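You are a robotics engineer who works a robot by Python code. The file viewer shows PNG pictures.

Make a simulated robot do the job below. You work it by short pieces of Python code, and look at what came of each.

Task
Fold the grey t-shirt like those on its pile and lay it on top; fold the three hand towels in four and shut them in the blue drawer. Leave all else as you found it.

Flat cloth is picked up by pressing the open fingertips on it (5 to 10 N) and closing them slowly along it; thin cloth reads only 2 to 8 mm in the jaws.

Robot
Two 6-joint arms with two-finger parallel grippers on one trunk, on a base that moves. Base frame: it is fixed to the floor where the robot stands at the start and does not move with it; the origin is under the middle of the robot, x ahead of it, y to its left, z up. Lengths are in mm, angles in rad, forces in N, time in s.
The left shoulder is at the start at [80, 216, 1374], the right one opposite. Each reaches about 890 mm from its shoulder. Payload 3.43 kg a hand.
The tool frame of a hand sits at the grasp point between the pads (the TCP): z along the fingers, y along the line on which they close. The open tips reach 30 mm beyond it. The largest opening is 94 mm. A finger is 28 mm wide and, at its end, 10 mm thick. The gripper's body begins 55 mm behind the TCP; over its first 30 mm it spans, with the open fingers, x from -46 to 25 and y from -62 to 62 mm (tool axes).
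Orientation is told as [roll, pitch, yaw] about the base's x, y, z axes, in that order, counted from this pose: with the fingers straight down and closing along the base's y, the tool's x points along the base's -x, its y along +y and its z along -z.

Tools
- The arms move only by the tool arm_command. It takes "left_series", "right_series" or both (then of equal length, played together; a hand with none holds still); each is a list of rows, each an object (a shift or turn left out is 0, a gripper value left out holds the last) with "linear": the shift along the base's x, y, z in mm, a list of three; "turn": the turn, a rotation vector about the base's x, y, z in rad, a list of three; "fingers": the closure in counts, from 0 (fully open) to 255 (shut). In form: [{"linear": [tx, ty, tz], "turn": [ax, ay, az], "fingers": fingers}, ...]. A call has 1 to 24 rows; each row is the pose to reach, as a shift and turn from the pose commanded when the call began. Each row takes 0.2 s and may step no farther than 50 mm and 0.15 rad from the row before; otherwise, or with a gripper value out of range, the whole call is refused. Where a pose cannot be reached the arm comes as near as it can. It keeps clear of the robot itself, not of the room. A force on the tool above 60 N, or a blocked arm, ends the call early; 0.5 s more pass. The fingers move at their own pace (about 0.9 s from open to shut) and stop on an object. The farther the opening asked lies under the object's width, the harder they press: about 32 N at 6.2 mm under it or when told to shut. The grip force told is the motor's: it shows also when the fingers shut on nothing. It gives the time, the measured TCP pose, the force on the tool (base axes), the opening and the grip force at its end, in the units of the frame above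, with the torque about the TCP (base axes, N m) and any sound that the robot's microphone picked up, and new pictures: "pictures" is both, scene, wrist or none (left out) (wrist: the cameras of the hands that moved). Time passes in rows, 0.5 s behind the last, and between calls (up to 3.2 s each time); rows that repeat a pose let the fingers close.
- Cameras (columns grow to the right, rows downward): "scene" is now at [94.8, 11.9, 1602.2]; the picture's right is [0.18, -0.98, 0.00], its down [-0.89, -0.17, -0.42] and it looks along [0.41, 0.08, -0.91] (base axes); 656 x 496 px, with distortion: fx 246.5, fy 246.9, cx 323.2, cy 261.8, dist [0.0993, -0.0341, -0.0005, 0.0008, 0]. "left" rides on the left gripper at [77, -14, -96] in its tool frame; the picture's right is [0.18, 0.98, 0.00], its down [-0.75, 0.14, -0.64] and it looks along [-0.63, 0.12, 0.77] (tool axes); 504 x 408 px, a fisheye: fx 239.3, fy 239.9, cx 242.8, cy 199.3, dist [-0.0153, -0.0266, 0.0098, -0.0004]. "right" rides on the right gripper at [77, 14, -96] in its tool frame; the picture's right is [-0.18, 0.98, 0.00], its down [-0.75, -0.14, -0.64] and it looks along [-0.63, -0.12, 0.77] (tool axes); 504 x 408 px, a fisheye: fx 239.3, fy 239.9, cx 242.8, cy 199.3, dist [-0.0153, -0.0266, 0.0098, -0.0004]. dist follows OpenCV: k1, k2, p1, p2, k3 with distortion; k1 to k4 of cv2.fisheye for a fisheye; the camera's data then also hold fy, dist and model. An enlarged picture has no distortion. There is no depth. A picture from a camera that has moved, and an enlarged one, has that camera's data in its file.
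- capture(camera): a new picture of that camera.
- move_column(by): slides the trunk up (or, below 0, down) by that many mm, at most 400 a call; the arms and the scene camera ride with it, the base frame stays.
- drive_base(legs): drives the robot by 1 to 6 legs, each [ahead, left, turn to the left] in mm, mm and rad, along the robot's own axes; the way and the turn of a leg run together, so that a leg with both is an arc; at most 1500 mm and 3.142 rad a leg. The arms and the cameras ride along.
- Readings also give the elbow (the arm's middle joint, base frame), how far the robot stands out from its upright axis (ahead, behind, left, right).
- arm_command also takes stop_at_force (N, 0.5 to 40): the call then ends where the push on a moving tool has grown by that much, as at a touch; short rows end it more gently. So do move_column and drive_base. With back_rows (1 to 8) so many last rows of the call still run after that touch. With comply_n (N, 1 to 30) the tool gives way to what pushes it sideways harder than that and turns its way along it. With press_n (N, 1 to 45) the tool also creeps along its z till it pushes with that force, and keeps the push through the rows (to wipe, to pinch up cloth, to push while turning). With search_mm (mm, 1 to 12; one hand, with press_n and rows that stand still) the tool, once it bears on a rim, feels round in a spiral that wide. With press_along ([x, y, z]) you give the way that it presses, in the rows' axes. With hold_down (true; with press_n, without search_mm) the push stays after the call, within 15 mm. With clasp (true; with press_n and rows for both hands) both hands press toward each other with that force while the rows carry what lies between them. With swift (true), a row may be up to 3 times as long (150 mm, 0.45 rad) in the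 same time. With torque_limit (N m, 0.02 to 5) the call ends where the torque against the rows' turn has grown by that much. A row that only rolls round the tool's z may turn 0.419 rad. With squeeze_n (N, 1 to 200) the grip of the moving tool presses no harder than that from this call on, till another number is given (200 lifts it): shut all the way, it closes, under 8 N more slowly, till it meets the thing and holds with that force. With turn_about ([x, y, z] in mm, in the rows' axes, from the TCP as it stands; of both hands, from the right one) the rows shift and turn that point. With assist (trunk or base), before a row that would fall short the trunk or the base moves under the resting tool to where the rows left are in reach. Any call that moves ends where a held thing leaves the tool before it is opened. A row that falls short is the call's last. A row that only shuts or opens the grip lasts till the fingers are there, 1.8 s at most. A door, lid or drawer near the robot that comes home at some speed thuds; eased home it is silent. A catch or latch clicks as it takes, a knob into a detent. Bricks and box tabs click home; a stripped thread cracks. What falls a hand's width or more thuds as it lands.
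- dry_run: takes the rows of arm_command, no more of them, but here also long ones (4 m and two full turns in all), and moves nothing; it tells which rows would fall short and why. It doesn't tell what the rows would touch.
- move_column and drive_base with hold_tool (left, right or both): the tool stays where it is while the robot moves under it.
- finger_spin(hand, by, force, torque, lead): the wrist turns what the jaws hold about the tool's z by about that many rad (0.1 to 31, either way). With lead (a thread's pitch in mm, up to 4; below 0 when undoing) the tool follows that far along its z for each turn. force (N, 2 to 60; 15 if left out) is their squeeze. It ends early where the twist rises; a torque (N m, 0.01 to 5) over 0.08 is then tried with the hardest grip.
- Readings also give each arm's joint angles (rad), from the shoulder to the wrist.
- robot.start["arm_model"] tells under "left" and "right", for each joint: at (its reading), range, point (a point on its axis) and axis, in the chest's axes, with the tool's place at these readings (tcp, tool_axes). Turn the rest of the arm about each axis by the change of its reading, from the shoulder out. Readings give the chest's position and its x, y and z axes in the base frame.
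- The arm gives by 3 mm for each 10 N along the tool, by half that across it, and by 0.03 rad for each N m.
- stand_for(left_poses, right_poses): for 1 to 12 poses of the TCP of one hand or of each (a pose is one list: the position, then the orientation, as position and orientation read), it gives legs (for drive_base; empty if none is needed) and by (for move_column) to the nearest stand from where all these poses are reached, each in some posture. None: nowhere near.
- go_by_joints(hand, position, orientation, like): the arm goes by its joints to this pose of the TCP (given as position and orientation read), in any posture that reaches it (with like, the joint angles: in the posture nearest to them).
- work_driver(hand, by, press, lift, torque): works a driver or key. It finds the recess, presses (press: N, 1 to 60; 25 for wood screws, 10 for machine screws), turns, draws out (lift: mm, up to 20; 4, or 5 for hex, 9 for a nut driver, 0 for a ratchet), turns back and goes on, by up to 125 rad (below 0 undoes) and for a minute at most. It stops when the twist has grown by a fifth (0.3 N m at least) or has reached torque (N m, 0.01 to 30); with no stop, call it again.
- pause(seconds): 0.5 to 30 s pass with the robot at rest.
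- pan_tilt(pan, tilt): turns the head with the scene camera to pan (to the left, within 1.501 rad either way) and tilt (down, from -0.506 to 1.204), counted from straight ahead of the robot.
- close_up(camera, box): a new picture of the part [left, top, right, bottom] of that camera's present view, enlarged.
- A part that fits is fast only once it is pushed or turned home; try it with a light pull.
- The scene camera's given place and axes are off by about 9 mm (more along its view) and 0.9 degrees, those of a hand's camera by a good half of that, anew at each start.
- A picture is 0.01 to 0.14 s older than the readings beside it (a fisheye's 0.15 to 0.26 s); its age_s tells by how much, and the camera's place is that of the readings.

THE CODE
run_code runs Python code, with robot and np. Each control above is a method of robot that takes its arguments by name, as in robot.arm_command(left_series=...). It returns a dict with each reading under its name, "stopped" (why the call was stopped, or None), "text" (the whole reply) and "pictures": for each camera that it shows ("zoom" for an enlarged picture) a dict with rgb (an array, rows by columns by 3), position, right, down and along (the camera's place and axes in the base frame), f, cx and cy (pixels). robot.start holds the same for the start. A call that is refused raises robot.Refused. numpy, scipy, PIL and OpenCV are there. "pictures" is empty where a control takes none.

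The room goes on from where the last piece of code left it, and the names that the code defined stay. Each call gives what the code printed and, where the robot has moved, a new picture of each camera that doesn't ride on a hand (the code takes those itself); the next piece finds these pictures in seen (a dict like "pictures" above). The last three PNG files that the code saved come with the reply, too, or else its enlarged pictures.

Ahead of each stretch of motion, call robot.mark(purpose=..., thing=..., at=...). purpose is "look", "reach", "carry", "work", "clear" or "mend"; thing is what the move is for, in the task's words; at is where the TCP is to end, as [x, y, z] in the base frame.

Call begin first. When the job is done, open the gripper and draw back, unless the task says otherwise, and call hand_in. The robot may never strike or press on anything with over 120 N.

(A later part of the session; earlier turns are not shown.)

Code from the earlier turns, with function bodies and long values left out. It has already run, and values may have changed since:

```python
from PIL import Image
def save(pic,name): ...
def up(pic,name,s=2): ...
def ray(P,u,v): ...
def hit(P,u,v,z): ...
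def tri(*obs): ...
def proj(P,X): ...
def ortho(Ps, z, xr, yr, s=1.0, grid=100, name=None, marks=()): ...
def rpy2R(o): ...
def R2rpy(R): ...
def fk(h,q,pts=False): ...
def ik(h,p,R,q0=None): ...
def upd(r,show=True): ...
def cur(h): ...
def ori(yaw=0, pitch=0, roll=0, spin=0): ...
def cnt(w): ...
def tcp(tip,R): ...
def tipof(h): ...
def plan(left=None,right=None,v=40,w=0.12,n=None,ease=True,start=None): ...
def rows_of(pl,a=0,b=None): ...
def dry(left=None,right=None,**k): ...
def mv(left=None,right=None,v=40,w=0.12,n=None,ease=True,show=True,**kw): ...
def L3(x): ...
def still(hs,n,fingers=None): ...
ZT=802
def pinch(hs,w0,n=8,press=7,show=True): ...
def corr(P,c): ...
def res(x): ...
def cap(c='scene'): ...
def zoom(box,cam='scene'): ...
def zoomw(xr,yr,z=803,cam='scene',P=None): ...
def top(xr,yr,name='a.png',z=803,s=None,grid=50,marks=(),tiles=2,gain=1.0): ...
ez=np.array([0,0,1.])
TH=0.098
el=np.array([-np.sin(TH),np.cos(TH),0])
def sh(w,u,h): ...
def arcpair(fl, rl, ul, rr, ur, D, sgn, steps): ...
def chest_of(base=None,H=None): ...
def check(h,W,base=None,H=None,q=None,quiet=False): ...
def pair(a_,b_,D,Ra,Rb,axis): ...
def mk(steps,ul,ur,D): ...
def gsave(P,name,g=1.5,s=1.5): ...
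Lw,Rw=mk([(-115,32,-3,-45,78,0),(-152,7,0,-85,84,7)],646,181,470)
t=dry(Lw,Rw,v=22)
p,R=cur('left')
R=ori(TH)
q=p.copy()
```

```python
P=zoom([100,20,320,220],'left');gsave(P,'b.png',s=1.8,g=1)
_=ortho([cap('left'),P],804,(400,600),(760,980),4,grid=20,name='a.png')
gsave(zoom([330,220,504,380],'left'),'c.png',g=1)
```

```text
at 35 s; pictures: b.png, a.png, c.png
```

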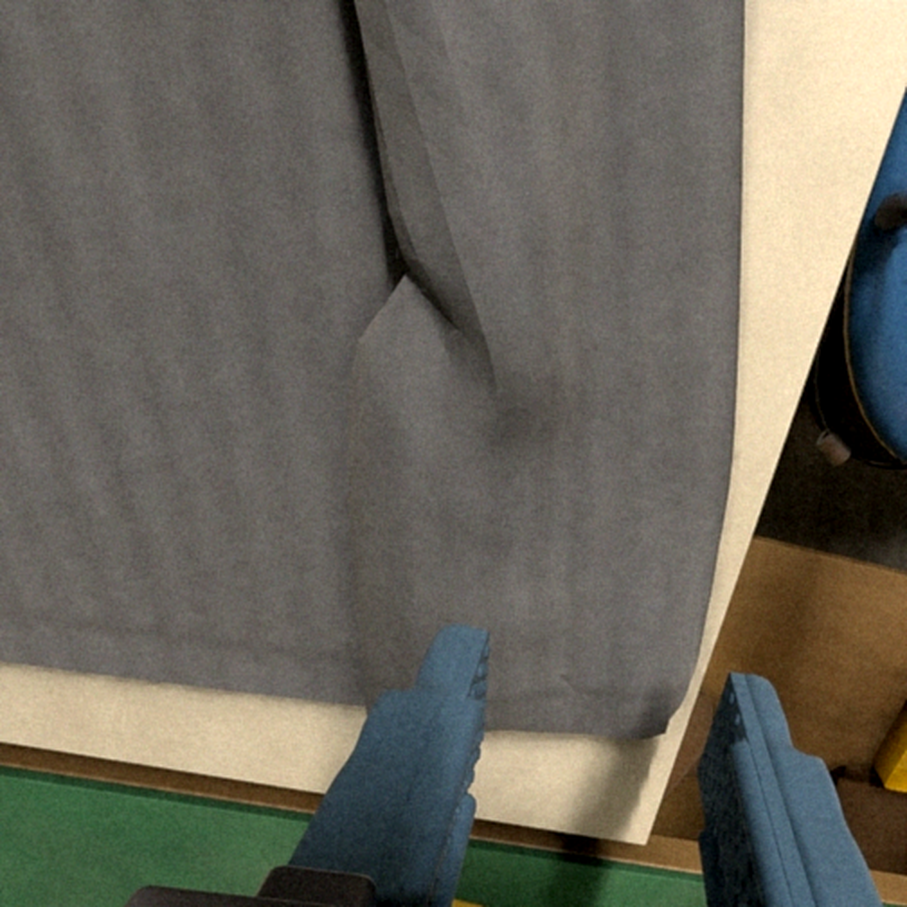

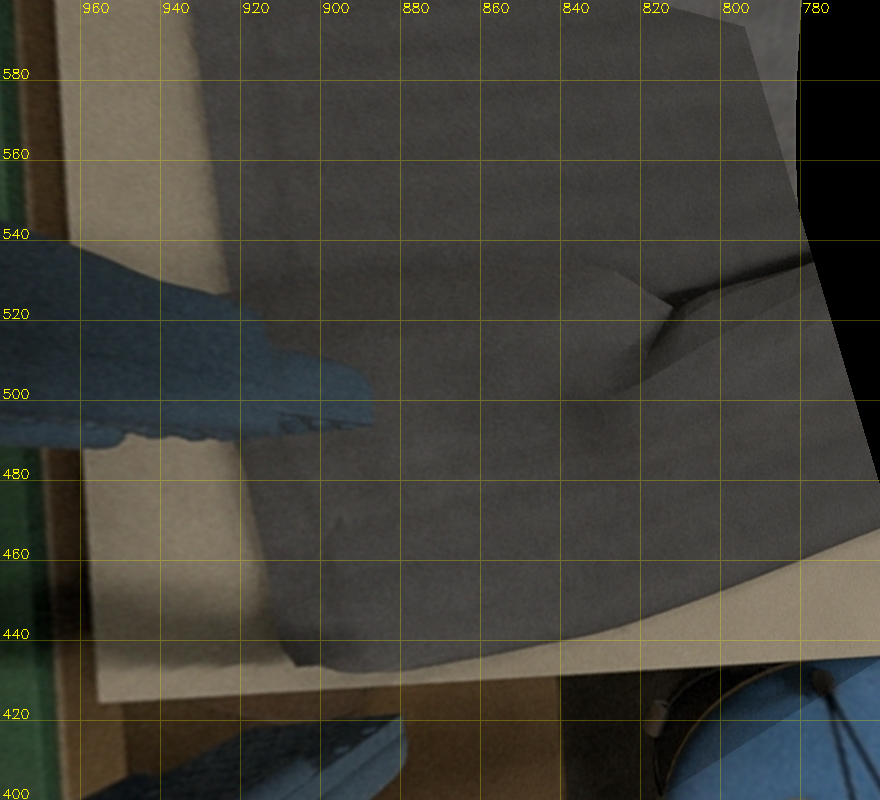

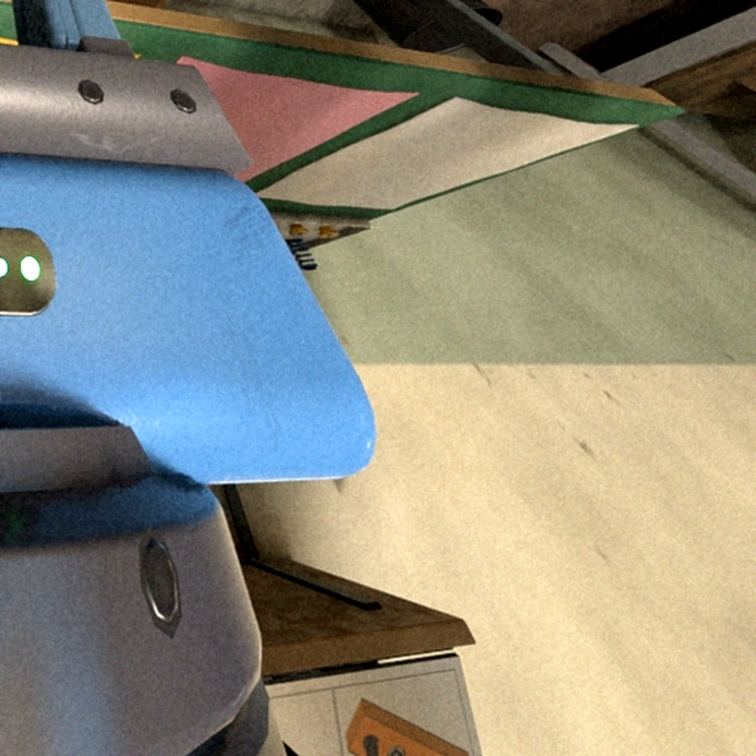

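```python
RL=ori(TH+np.pi/2)
robot.mark(purpose='mend',thing='grey t-shirt, pinch the hem corner anew',at=[461,893,832])
mv([([461,893,852],RL,cnt(42)),([461,893,835],RL)],v=22,show=False)
def pinch(hs,w0,n=5,press=7,pre=3,show=True):
    if pre: upd(robot.arm_command(**still(hs,pre),press_n=press),show)
    f=list(np.linspace(cnt(w0),255,n+1)[1:].round())+[255,255]
    return upd(robot.arm_command(**still(hs,len(f),f),press_n=press),show)
pinch(['left'],42,pre=4)
gsave(zoom([130,60,330,240],'left'),'b.png',s=1.8,g=1)
```

```text
t=36.9 stop=None base=[58.5, 591.2, 0.077] chest=[57.7, 588.3, 1374.2]
 left: p=[460.8, 892.8, 833.6] o=[-0.007, 0.0, 1.67] F=[-0.2, 1.2, 7.2] w=42.3 g=0.2 q=[0.166, -0.019, 0.0, 1.792, 0.0, -1.766, 1.429]
 right: p=[568.4, 417.6, 915.8] o=[0.0, -0.117, 0.092] F=[0.2, 0.5, 0.3] w=3.9 g=32.0 q=[-0.016, 0.143, 0.0, 1.857, 0.0, -1.883, 0.0]
 left_mean force: [0.54, 1.0, 4.73]
 right_mean force: [0.18, 0.5, 0.26]
 left joints allow a turn about the tool's z of: [4.363, -1.571]
t=39.5 stop=None base=[58.5, 591.2, 0.076] chest=[57.8, 588.2, 1374.1]
 left: p=[460.9, 892.8, 833.2] o=[-0.01, 0.0, 1.67] F=[1.1, 0.9, 6.4] w=3.6 g=27.6 q=[0.166, -0.021, 0.0, 1.794, 0.002, -1.761, 1.428]
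 right: p=[568.5, 417.5, 915.7] o=[0.0, -0.117, 0.092] F=[0.2, 0.5, 0.3] w=3.9 g=32.1 q=[-0.016, 0.143, 0.0, 1.857, 0.0, -1.883, 0.0]
 left_mean force: [1.31, 0.87, 6.61]
 right_mean force: [0.23, 0.48, 0.3]
 left joints allow a turn about the tool's z of: [4.363, -1.571]
at 40 s; pictures: scene, b.png
```

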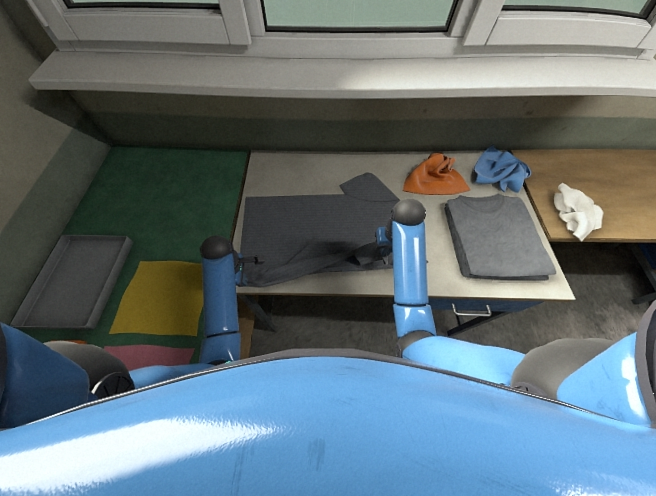

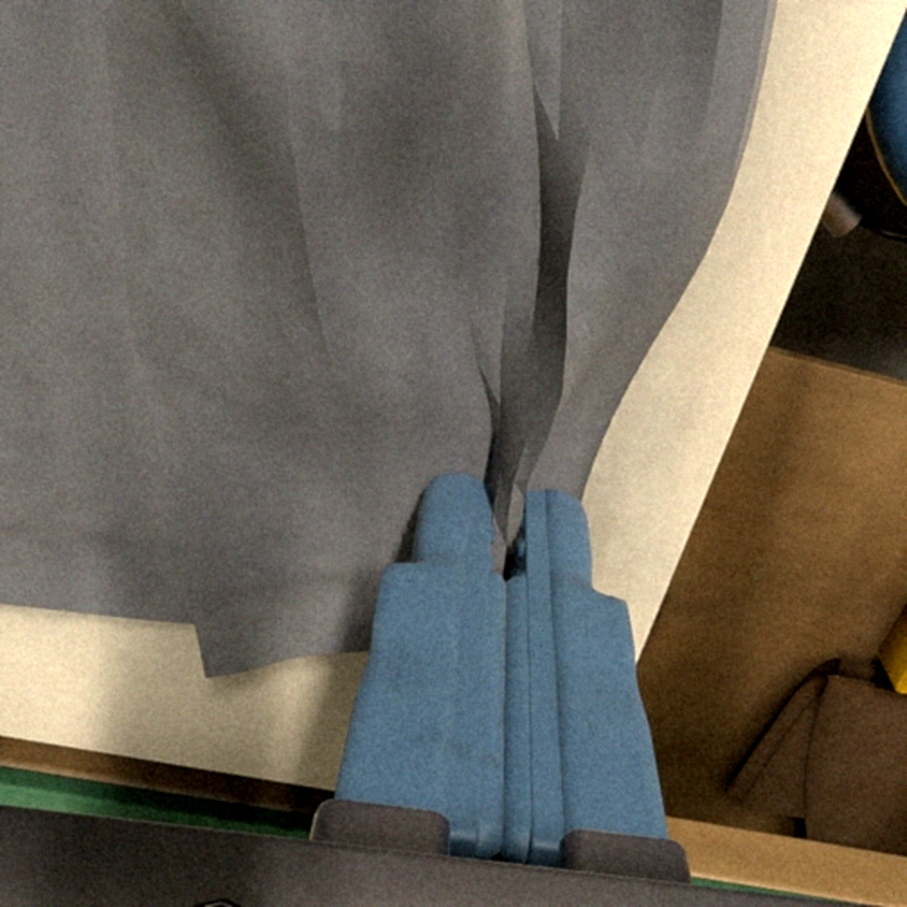

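```python
def mk2(steps,ul,ur,D,sl,sr):
    Lw=[];Rw=[]
    for wl,hl,pl,wr,hr,pr in steps:
        l_,r_=pair(sh(wl,ul,hl),sh(wr,ur,hr),D,ori(TH,pl,0,sl),ori(TH,pr,0,sr),el);Lw.append(l_);Rw.append(r_)
    return Lw,Rw
Lw,Rw=mk2([(-160,40,0,-160,115,14),(-174,57,0,-245,126,19),(-136,58,0,-179,112,15),(-108,46,0,-118,93,8),(-92,28,0,-78,55,0)],669,183,495,np.pi/2,0)
t=dry(Lw,Rw,v=28)
if 'every row' in t:
    robot.mark(purpose='work',thing='grey t-shirt, fold the near side in',at=L3(Lw[-1][0]))
    mv(Lw[:2],Rw[:2],v=28)
    Ps=top((350,1100),(150,1050),'a.png',gain=1.4)
    gsave(cap('left'),'b.png',s=2,g=1);gsave(cap('right'),'c.png',s=2,g=1)
```

```text
15 rows: every row is in reach
t=41.5 stop=None base=[58.5, 591.2, 0.077] chest=[57.8, 588.5, 1374.1]
 left: p=[435.2, 891.3, 886.2] o=[0.005, 0.0, 1.662] F=[0.8, 0.5, 1.0] w=3.6 g=27.0 q=[0.178, -0.058, 0.0, 2.0, 0.0, -1.948, 1.407]
 right: p=[402.8, 401.1, 957.0] o=[-0.005, -0.333, 0.106] F=[1.5, 1.3, 0.0] w=3.9 g=32.3 q=[-0.01, -0.415, 0.0, 2.498, 0.002, -1.749, -0.019]
 left joints allow a turn about the tool's z of: [4.363, -1.571]
 right joints allow a turn about the tool's z of: [2.967, -2.967]
at 42 s; pictures: scene, a.png, b.png, c.png
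```

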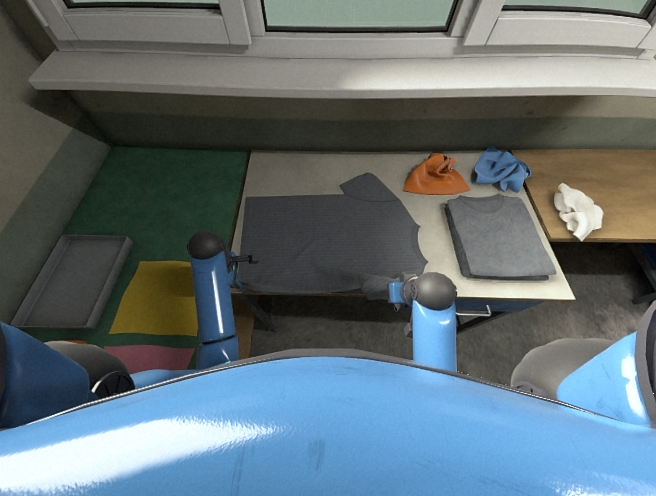

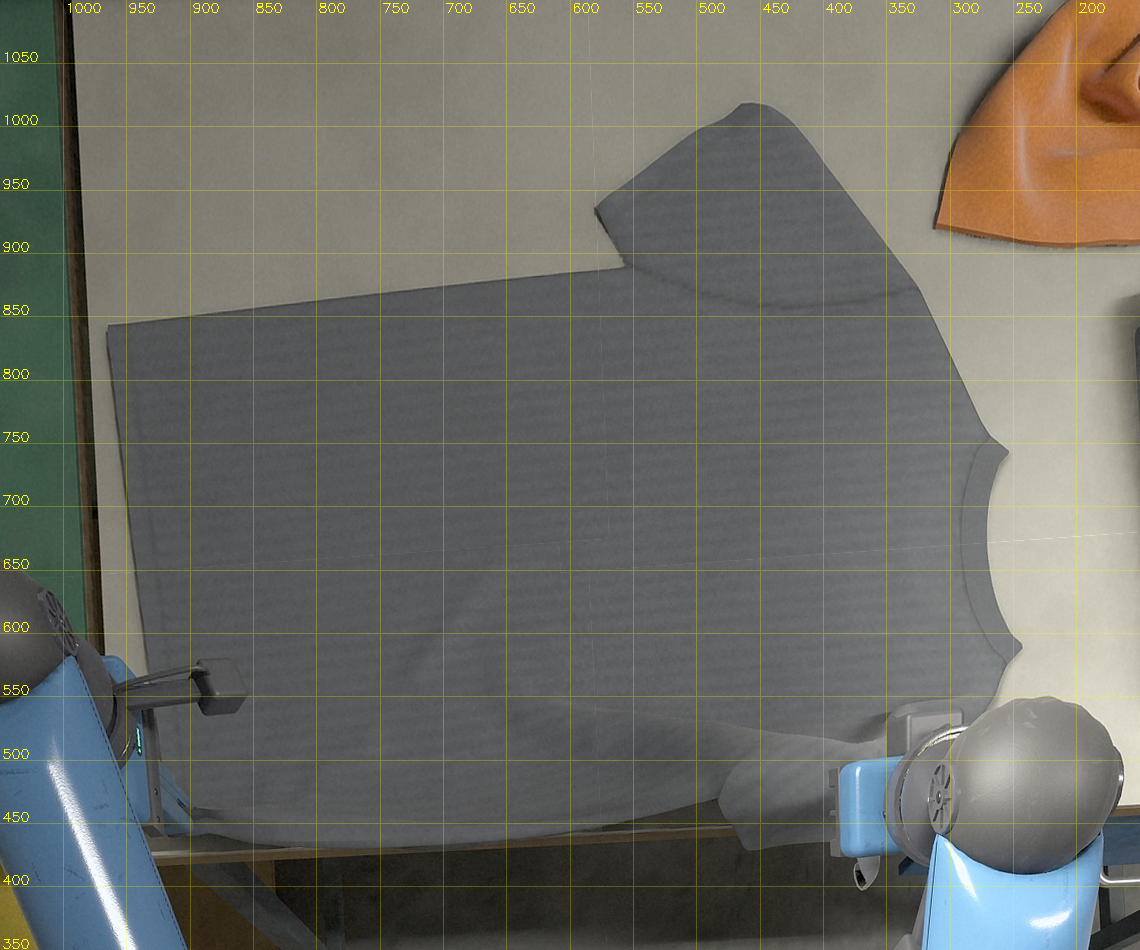

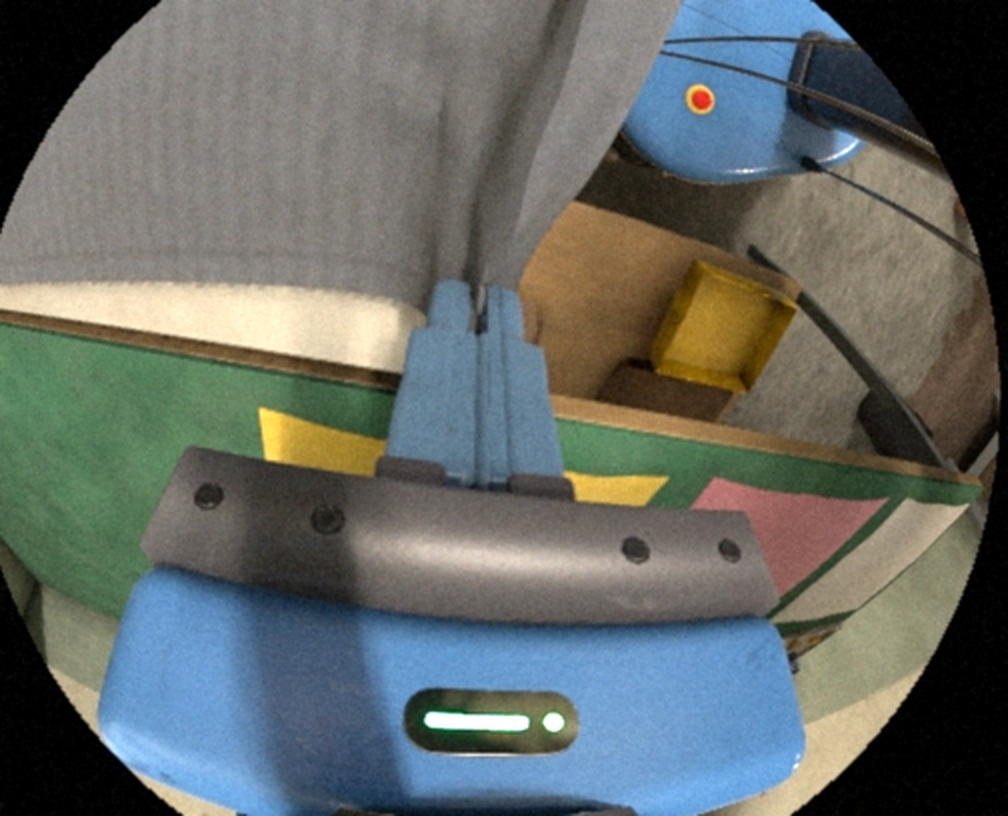

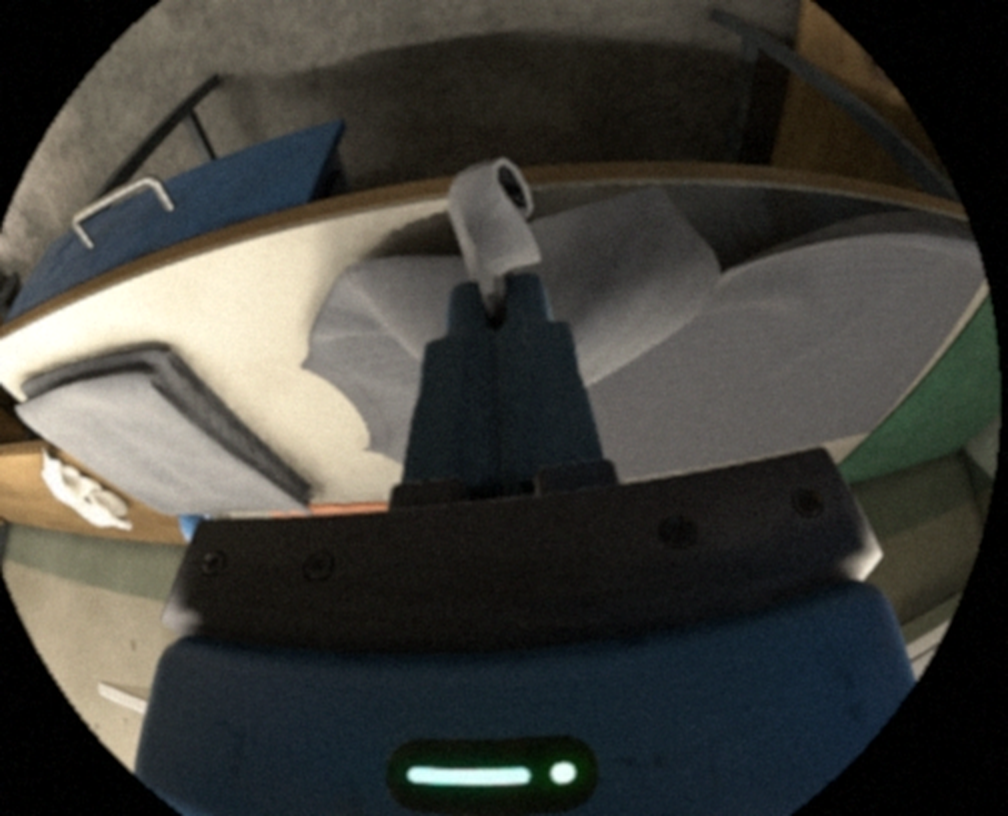

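```python
TH=0.1;ed=np.array([np.cos(TH),np.sin(TH),0]);el=np.array([-np.sin(TH),np.cos(TH),0]);N0=np.array([666.5,248.5,ZT])
def wu(p): return ((np.array(p)-N0)@np.array([ed,el,ez]).T).round(1)
print(wu(tipof('left')),wu(tipof('right')))
Lw,Rw=mk2([(-136,60,0,-179,115,15),(-108,48,0,-120,95,8),(-90,28,0,-80,56,0)],668,183,499,np.pi/2,0)
t=dry(Lw,Rw,v=24)
if 'every row' in t:
    mv(Lw,Rw,v=24)
    Ps=top((350,1100),(150,1050),'a.png',gain=1.4,marks=[sh(-133,u,0) for u in range(0,720,50)])
    gsave(cap('left'),'b.png',s=2,g=1);gsave(cap('right'),'c.png',s=2,g=1)
```

```text
[-166.1  662.7   54.2] [-237.3  178.1  126.6]
10 rows: every row is in reach
t=44.6 stop=None base=[58.5, 591.2, 0.076] chest=[58.1, 588.5, 1374.1]
 left: p=[510.2, 910.7, 859.8] o=[0.003, 0.0, 1.67] F=[0.1, -0.1, 1.3] w=3.6 g=26.9 q=[0.178, 0.136, 0.0, 1.691, 0.0, -1.831, 1.415]
 right: p=[569.4, 415.8, 887.7] o=[0.002, -0.007, 0.098] F=[-0.6, -0.2, 1.0] w=3.9 g=31.6 q=[-0.01, 0.185, 0.0, 1.716, 0.002, -1.895, -0.012]
 left joints allow a turn about the tool's z of: [4.363, -1.571]
 right joints allow a turn about the tool's z of: [2.967, -2.967]
at 45 s; pictures: scene, a.png, b.png, c.png
```

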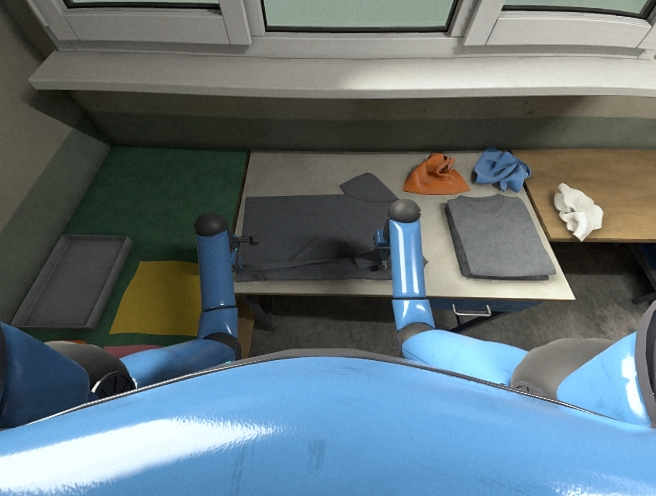

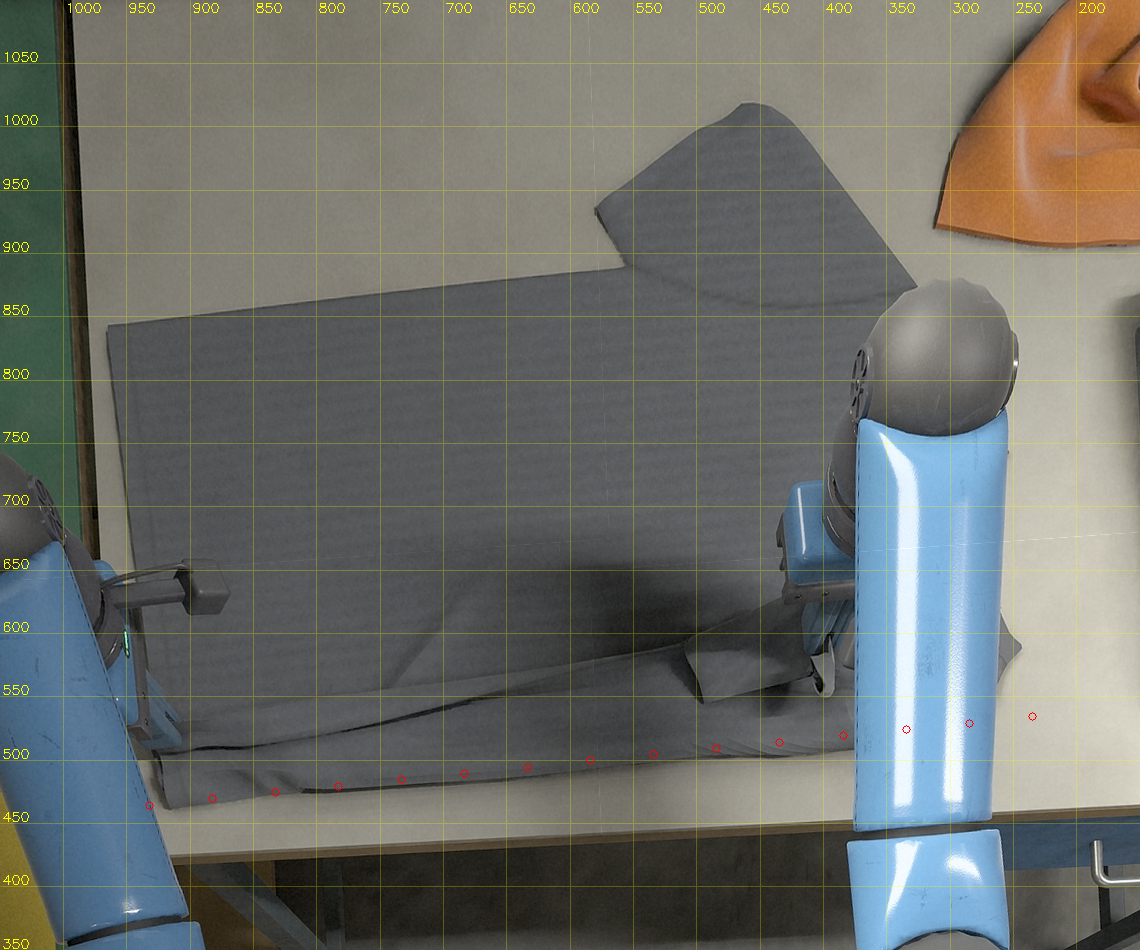

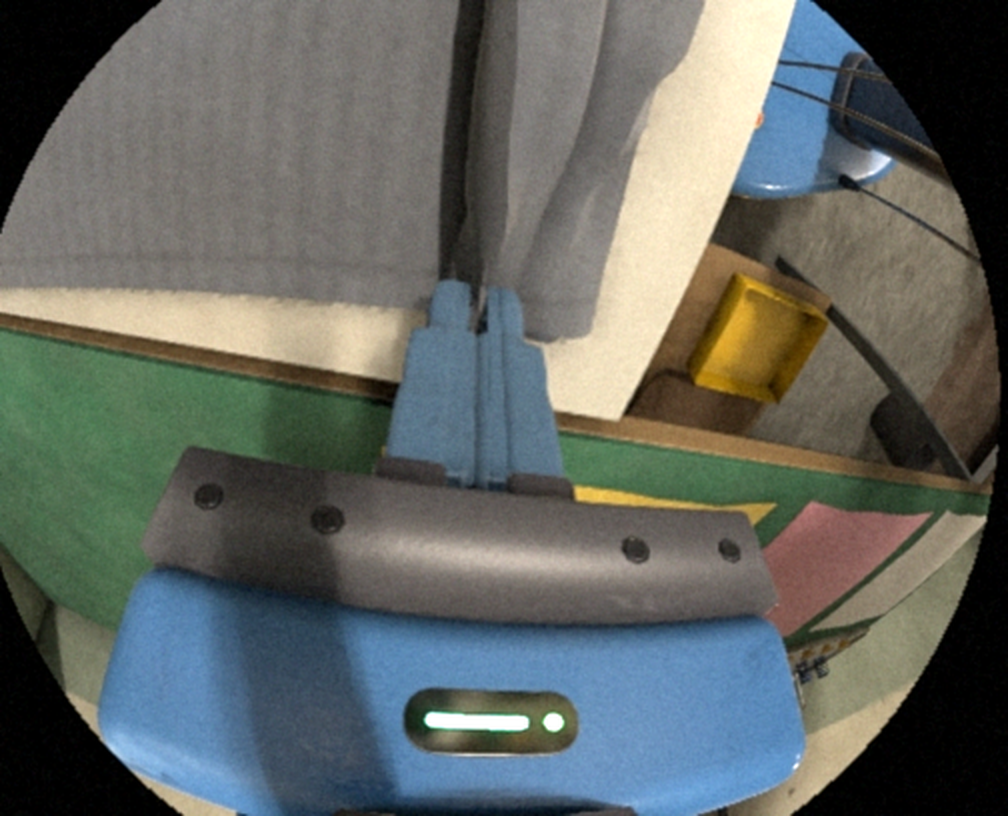

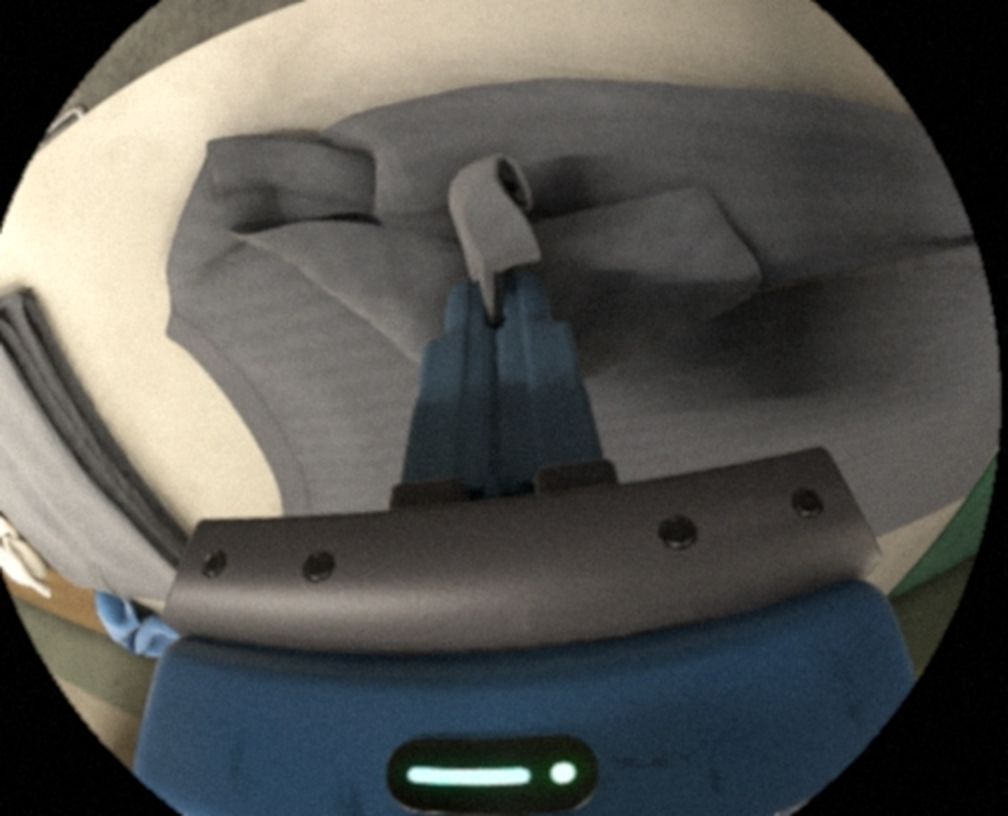

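```python
Lw,Rw=mk2([(-76,17,-12,-55,34,-8),(-68,11,-20,-40,16,-15)],668,183,498,np.pi/2,0)
t=dry(Lw,Rw,v=20)
if 'every row' in t:
    mv(Lw,Rw,v=20)
    Ps=top((400,800),(200,1000),'a.png',gain=1.4,marks=[sh(-133,u,0) for u in range(0,720,50)])
    gsave(cap('left'),'b.png',s=2,g=1);gsave(cap('right'),'c.png',s=2,g=1)
```

```text
5 rows: every row is in reach
t=46.1 stop=None base=[58.5, 591.2, 0.076] chest=[57.7, 588.5, 1374.1]
 left: p=[541.1, 913.9, 841.9] o=[0.346, 0.002, 1.672] F=[-0.3, -1.1, 2.3] w=3.6 g=27.1 q=[0.148, 0.424, 0.0, 1.187, -0.044, -1.955, 1.438]
 right: p=[616.7, 421.5, 847.5] o=[0.0, 0.265, 0.101] F=[-1.9, 0.0, 0.8] w=3.9 g=32.0 q=[-0.016, 0.478, 0.0, 1.133, -0.002, -1.876, -0.01]
 left joints allow a turn about the tool's z of: [4.363, -1.571]
 right joints allow a turn about the tool's z of: [2.967, -2.967]
at 46 s; pictures: scene, a.png, b.png, c.png
```

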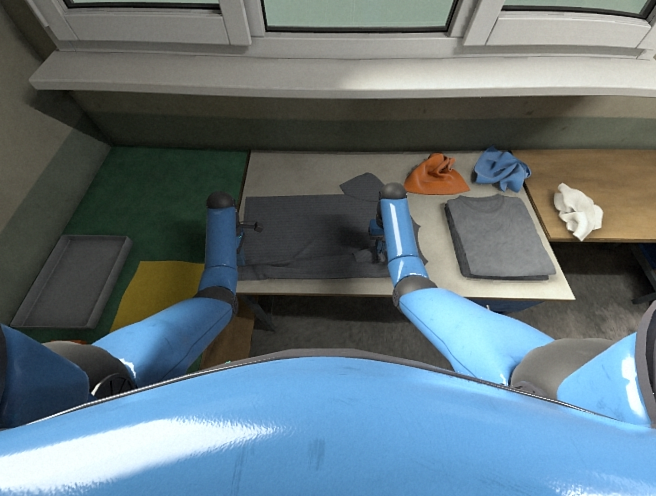

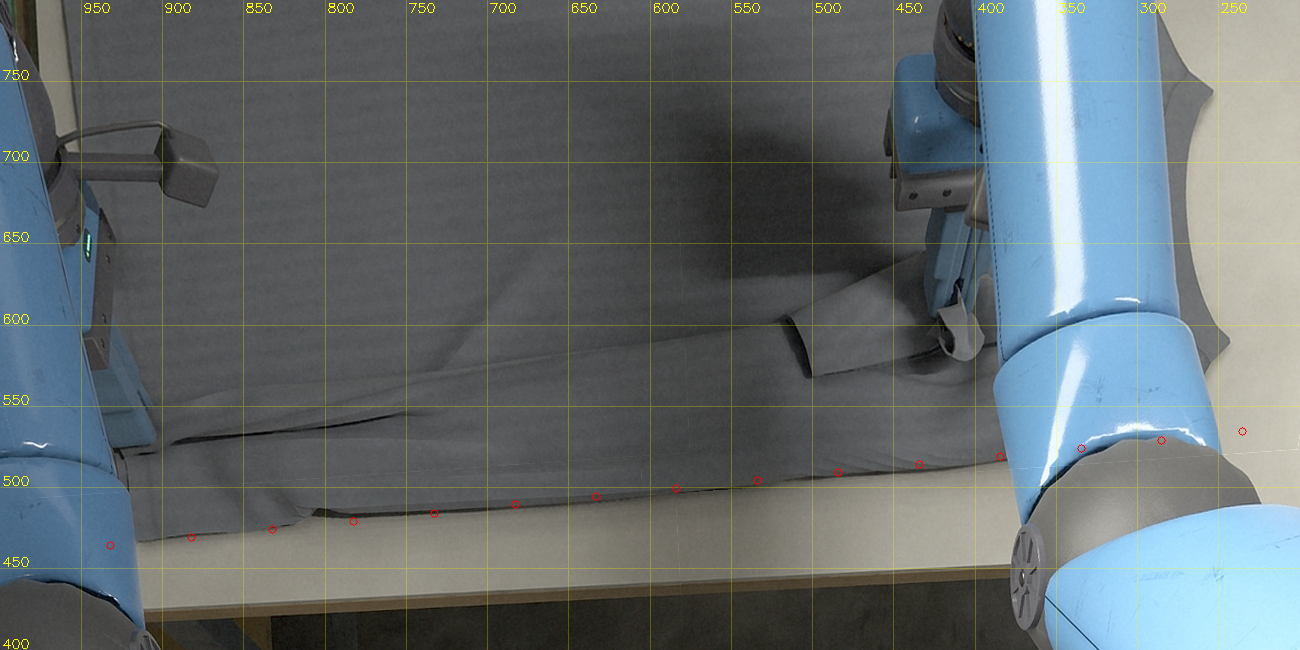

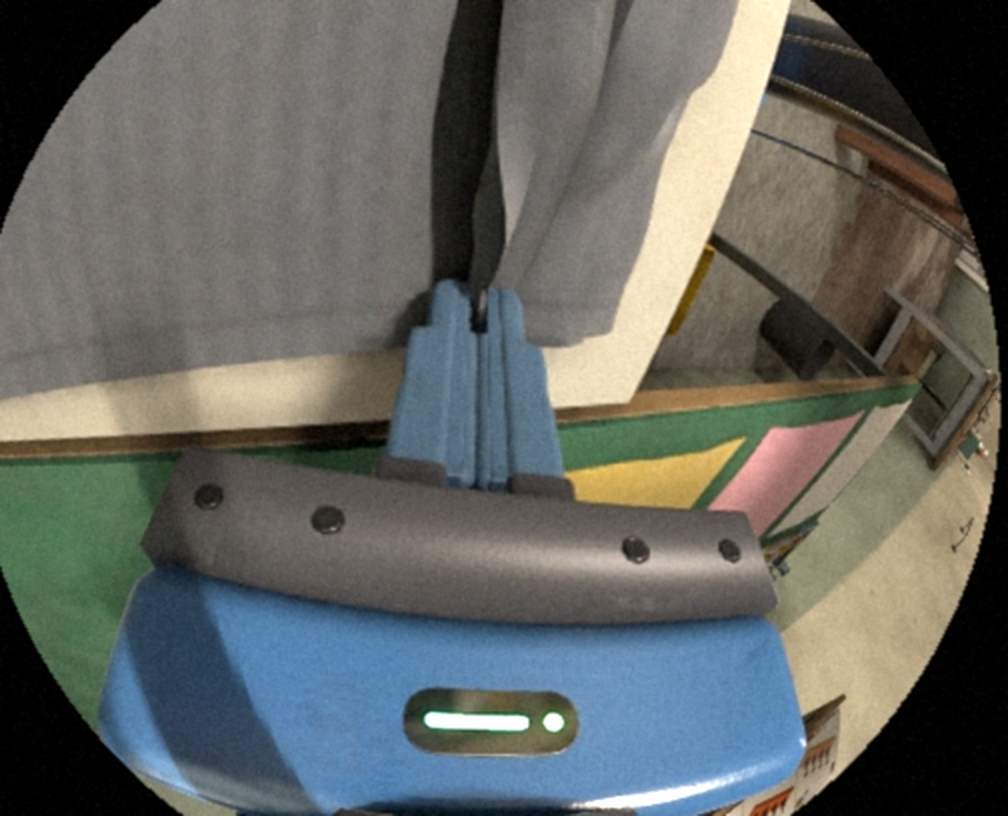

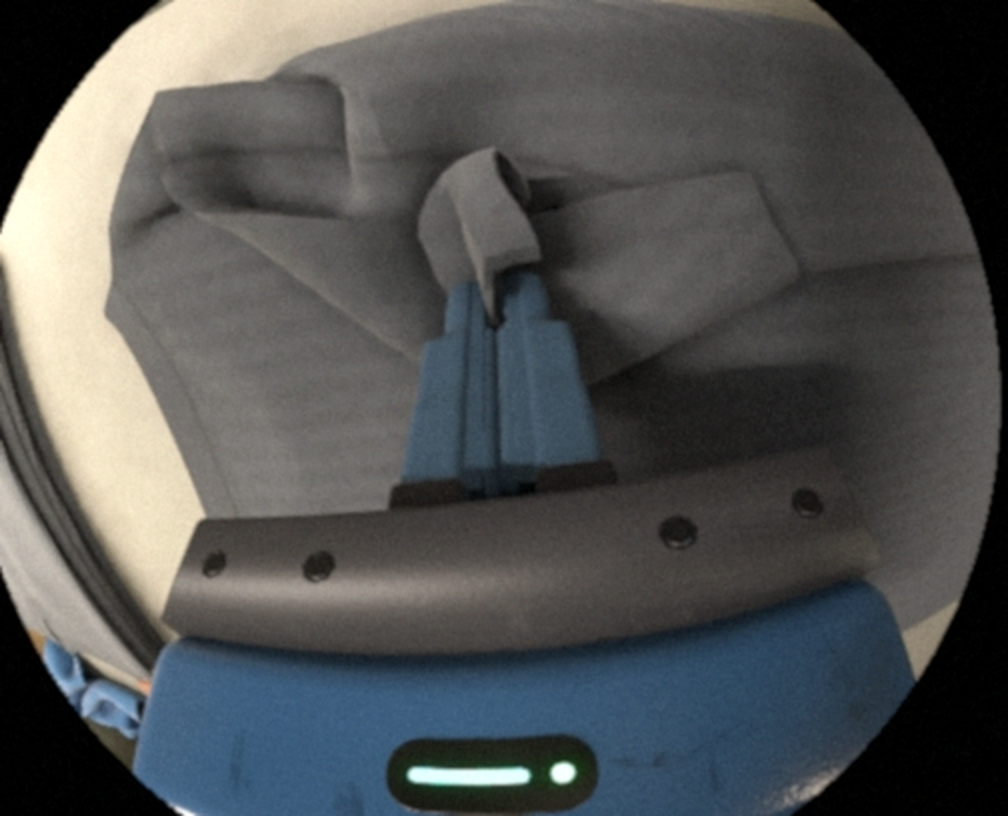

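```python
robot.mark(purpose='clear',thing='grey t-shirt, let go of the near side',at=L3(sh(30,668,90)))
upd(robot.arm_command(left_series=[{'linear':[0,0,0],'fingers':cnt(18)}],right_series=[{'linear':[0,0,0],'fingers':cnt(45)}]),False)
R1_=ori(TH,-6,0,np.pi/2);R2_=ori(TH,0,0,np.pi/2);pr,Rr=cur('right')
Lw=[(tcp(sh(-48,673,12),R1_),R1_,cnt(46)),(tcp(sh(5,673,12),R2_),R2_),(tcp(sh(30,673,65),R2_),R2_)]
Rw=[(pr+[0,0,12],Rr,cnt(60)),(pr+[0,0,45],ori(TH,-5)),(pr+[10,0,75],ori(TH,5),cnt(46))]
mv(Lw,Rw,v=22)
Ps=top((350,1100),(150,1050),'a.png',gain=1.4,marks=[sh(-133,u,0) for u in range(0,720,50)])
gsave(cap('left'),'b.png',s=2,g=1);gsave(cap('right'),'c.png',s=2,g=1)
```

```text
t=49.4 stop=None base=[58.5, 591.2, 0.076] chest=[58.2, 588.6, 1374.1]
 left: p=[629.8, 920.6, 897.0] o=[0.007, 0.002, 1.672] F=[-0.1, -0.1, -0.6] w=45.6 g=0.0 q=[0.14, 0.49, 0.0, 1.292, 0.002, -1.789, 1.457]
 right: p=[627.1, 422.2, 922.0] o=[0.0, -0.084, 0.099] F=[0.6, 0.2, -0.6] w=46.5 g=0.0 q=[-0.014, 0.321, 0.0, 1.634, 0.0, -1.871, -0.009]
 left joints allow a turn about the tool's z of: [4.363, -1.396]
 right joints allow a turn about the tool's z of: [2.967, -2.967]
at 49 s; pictures: scene, a.png, b.png, c.png
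```

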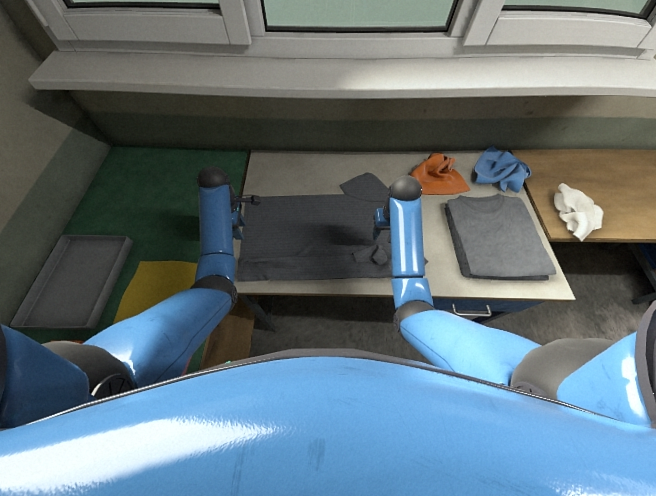

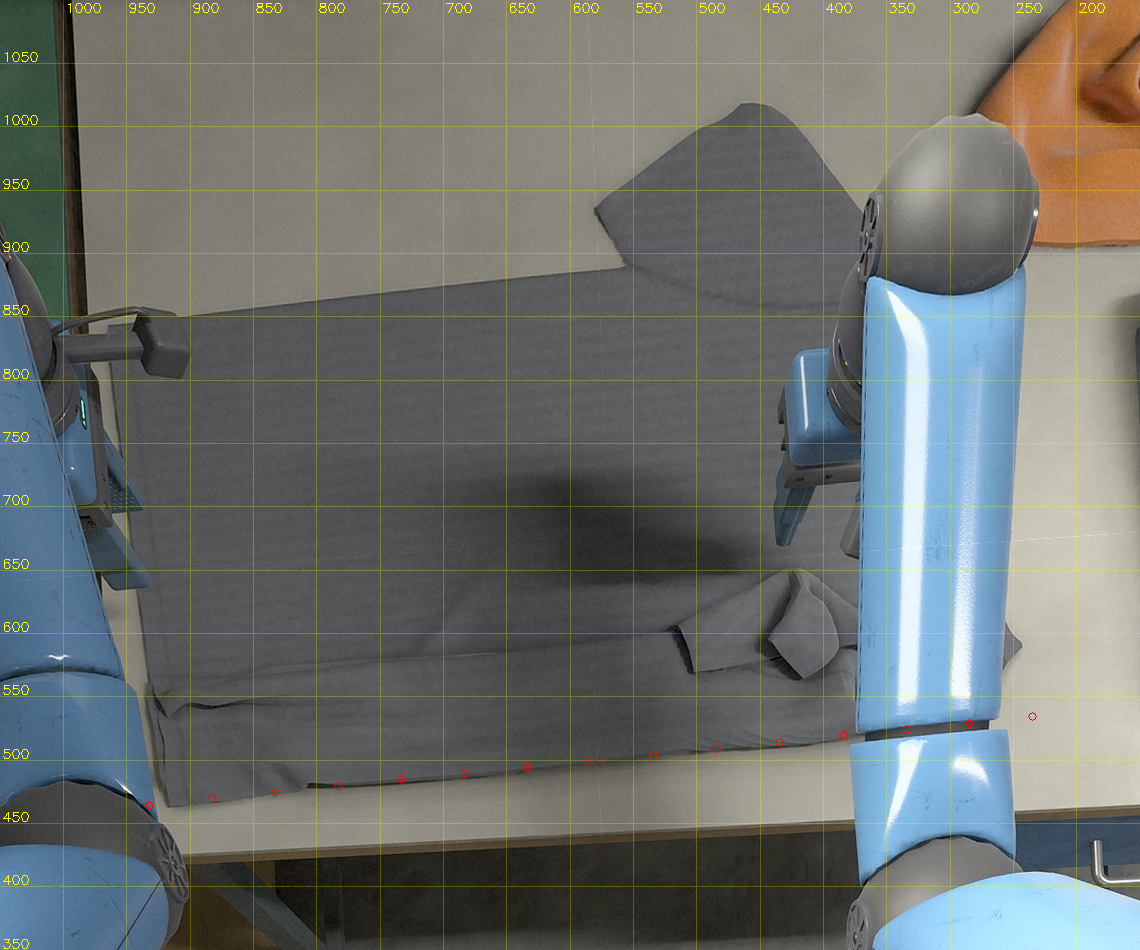

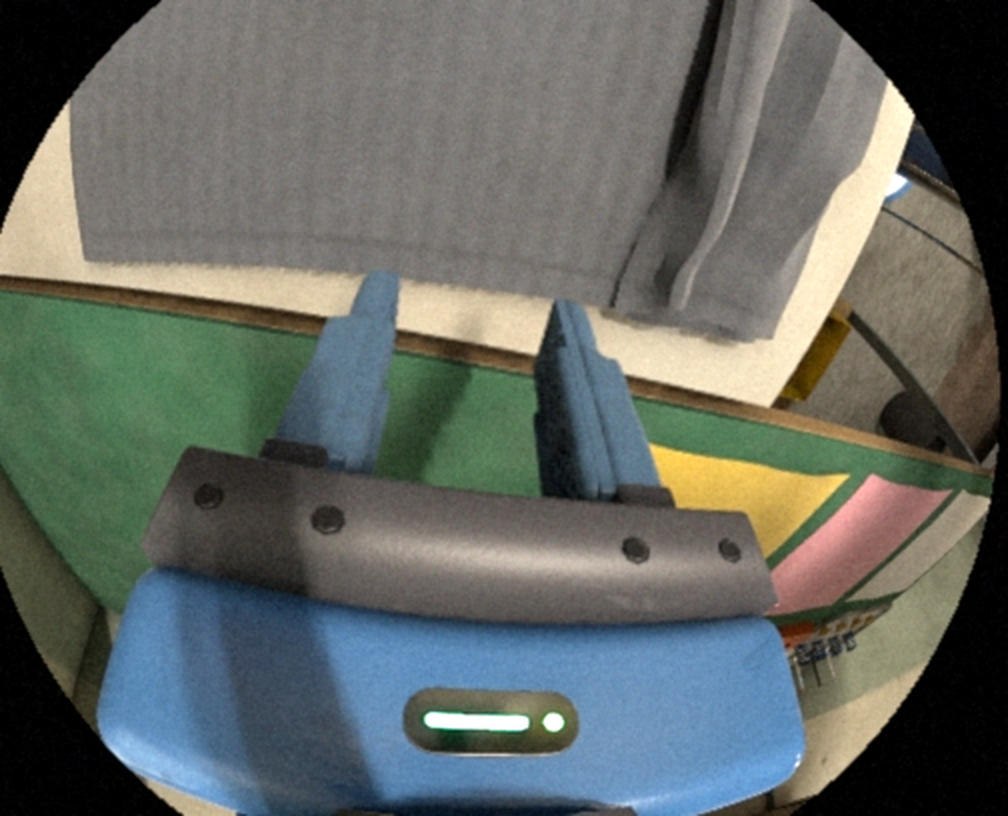

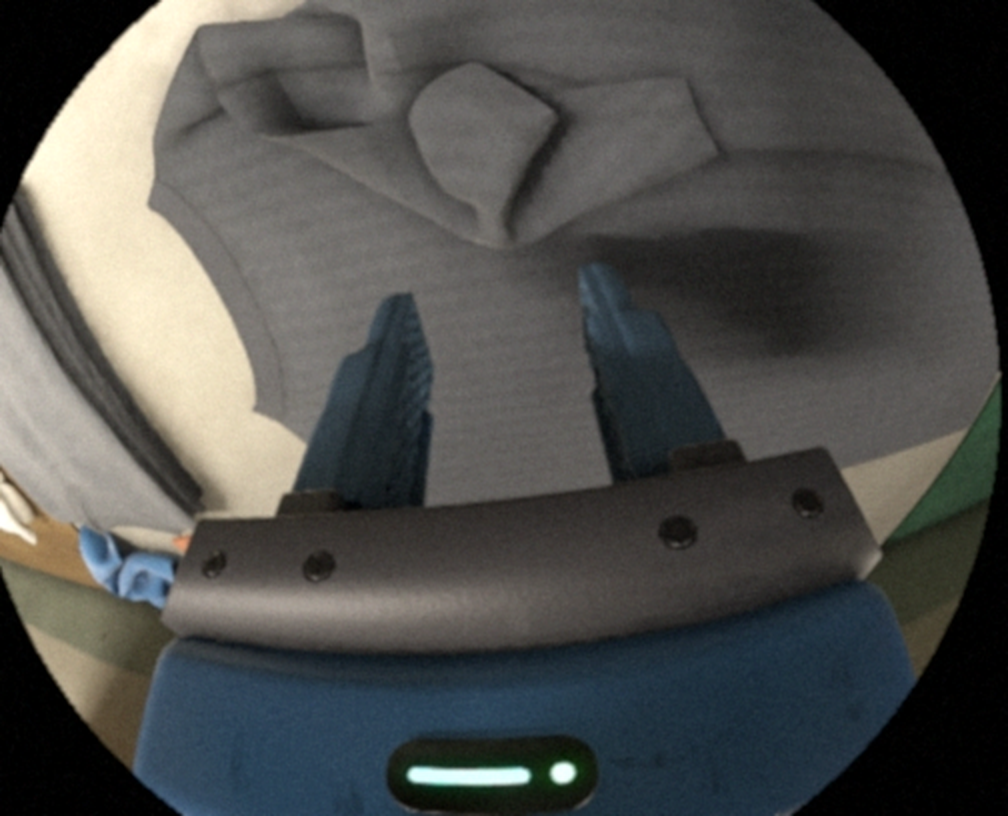

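```python
Zs=zoom([340,225,410,280]);gsave(Zs,'a.png',g=1.2)
Zr=zoom([110,0,390,150],'right');gsave(Zr,'b.png',g=1,s=1.8)
gsave(zoom([232,235,312,290]),'c.png',g=1.2)
```

```text
at 49 s; pictures: a.png, b.png, c.png
```

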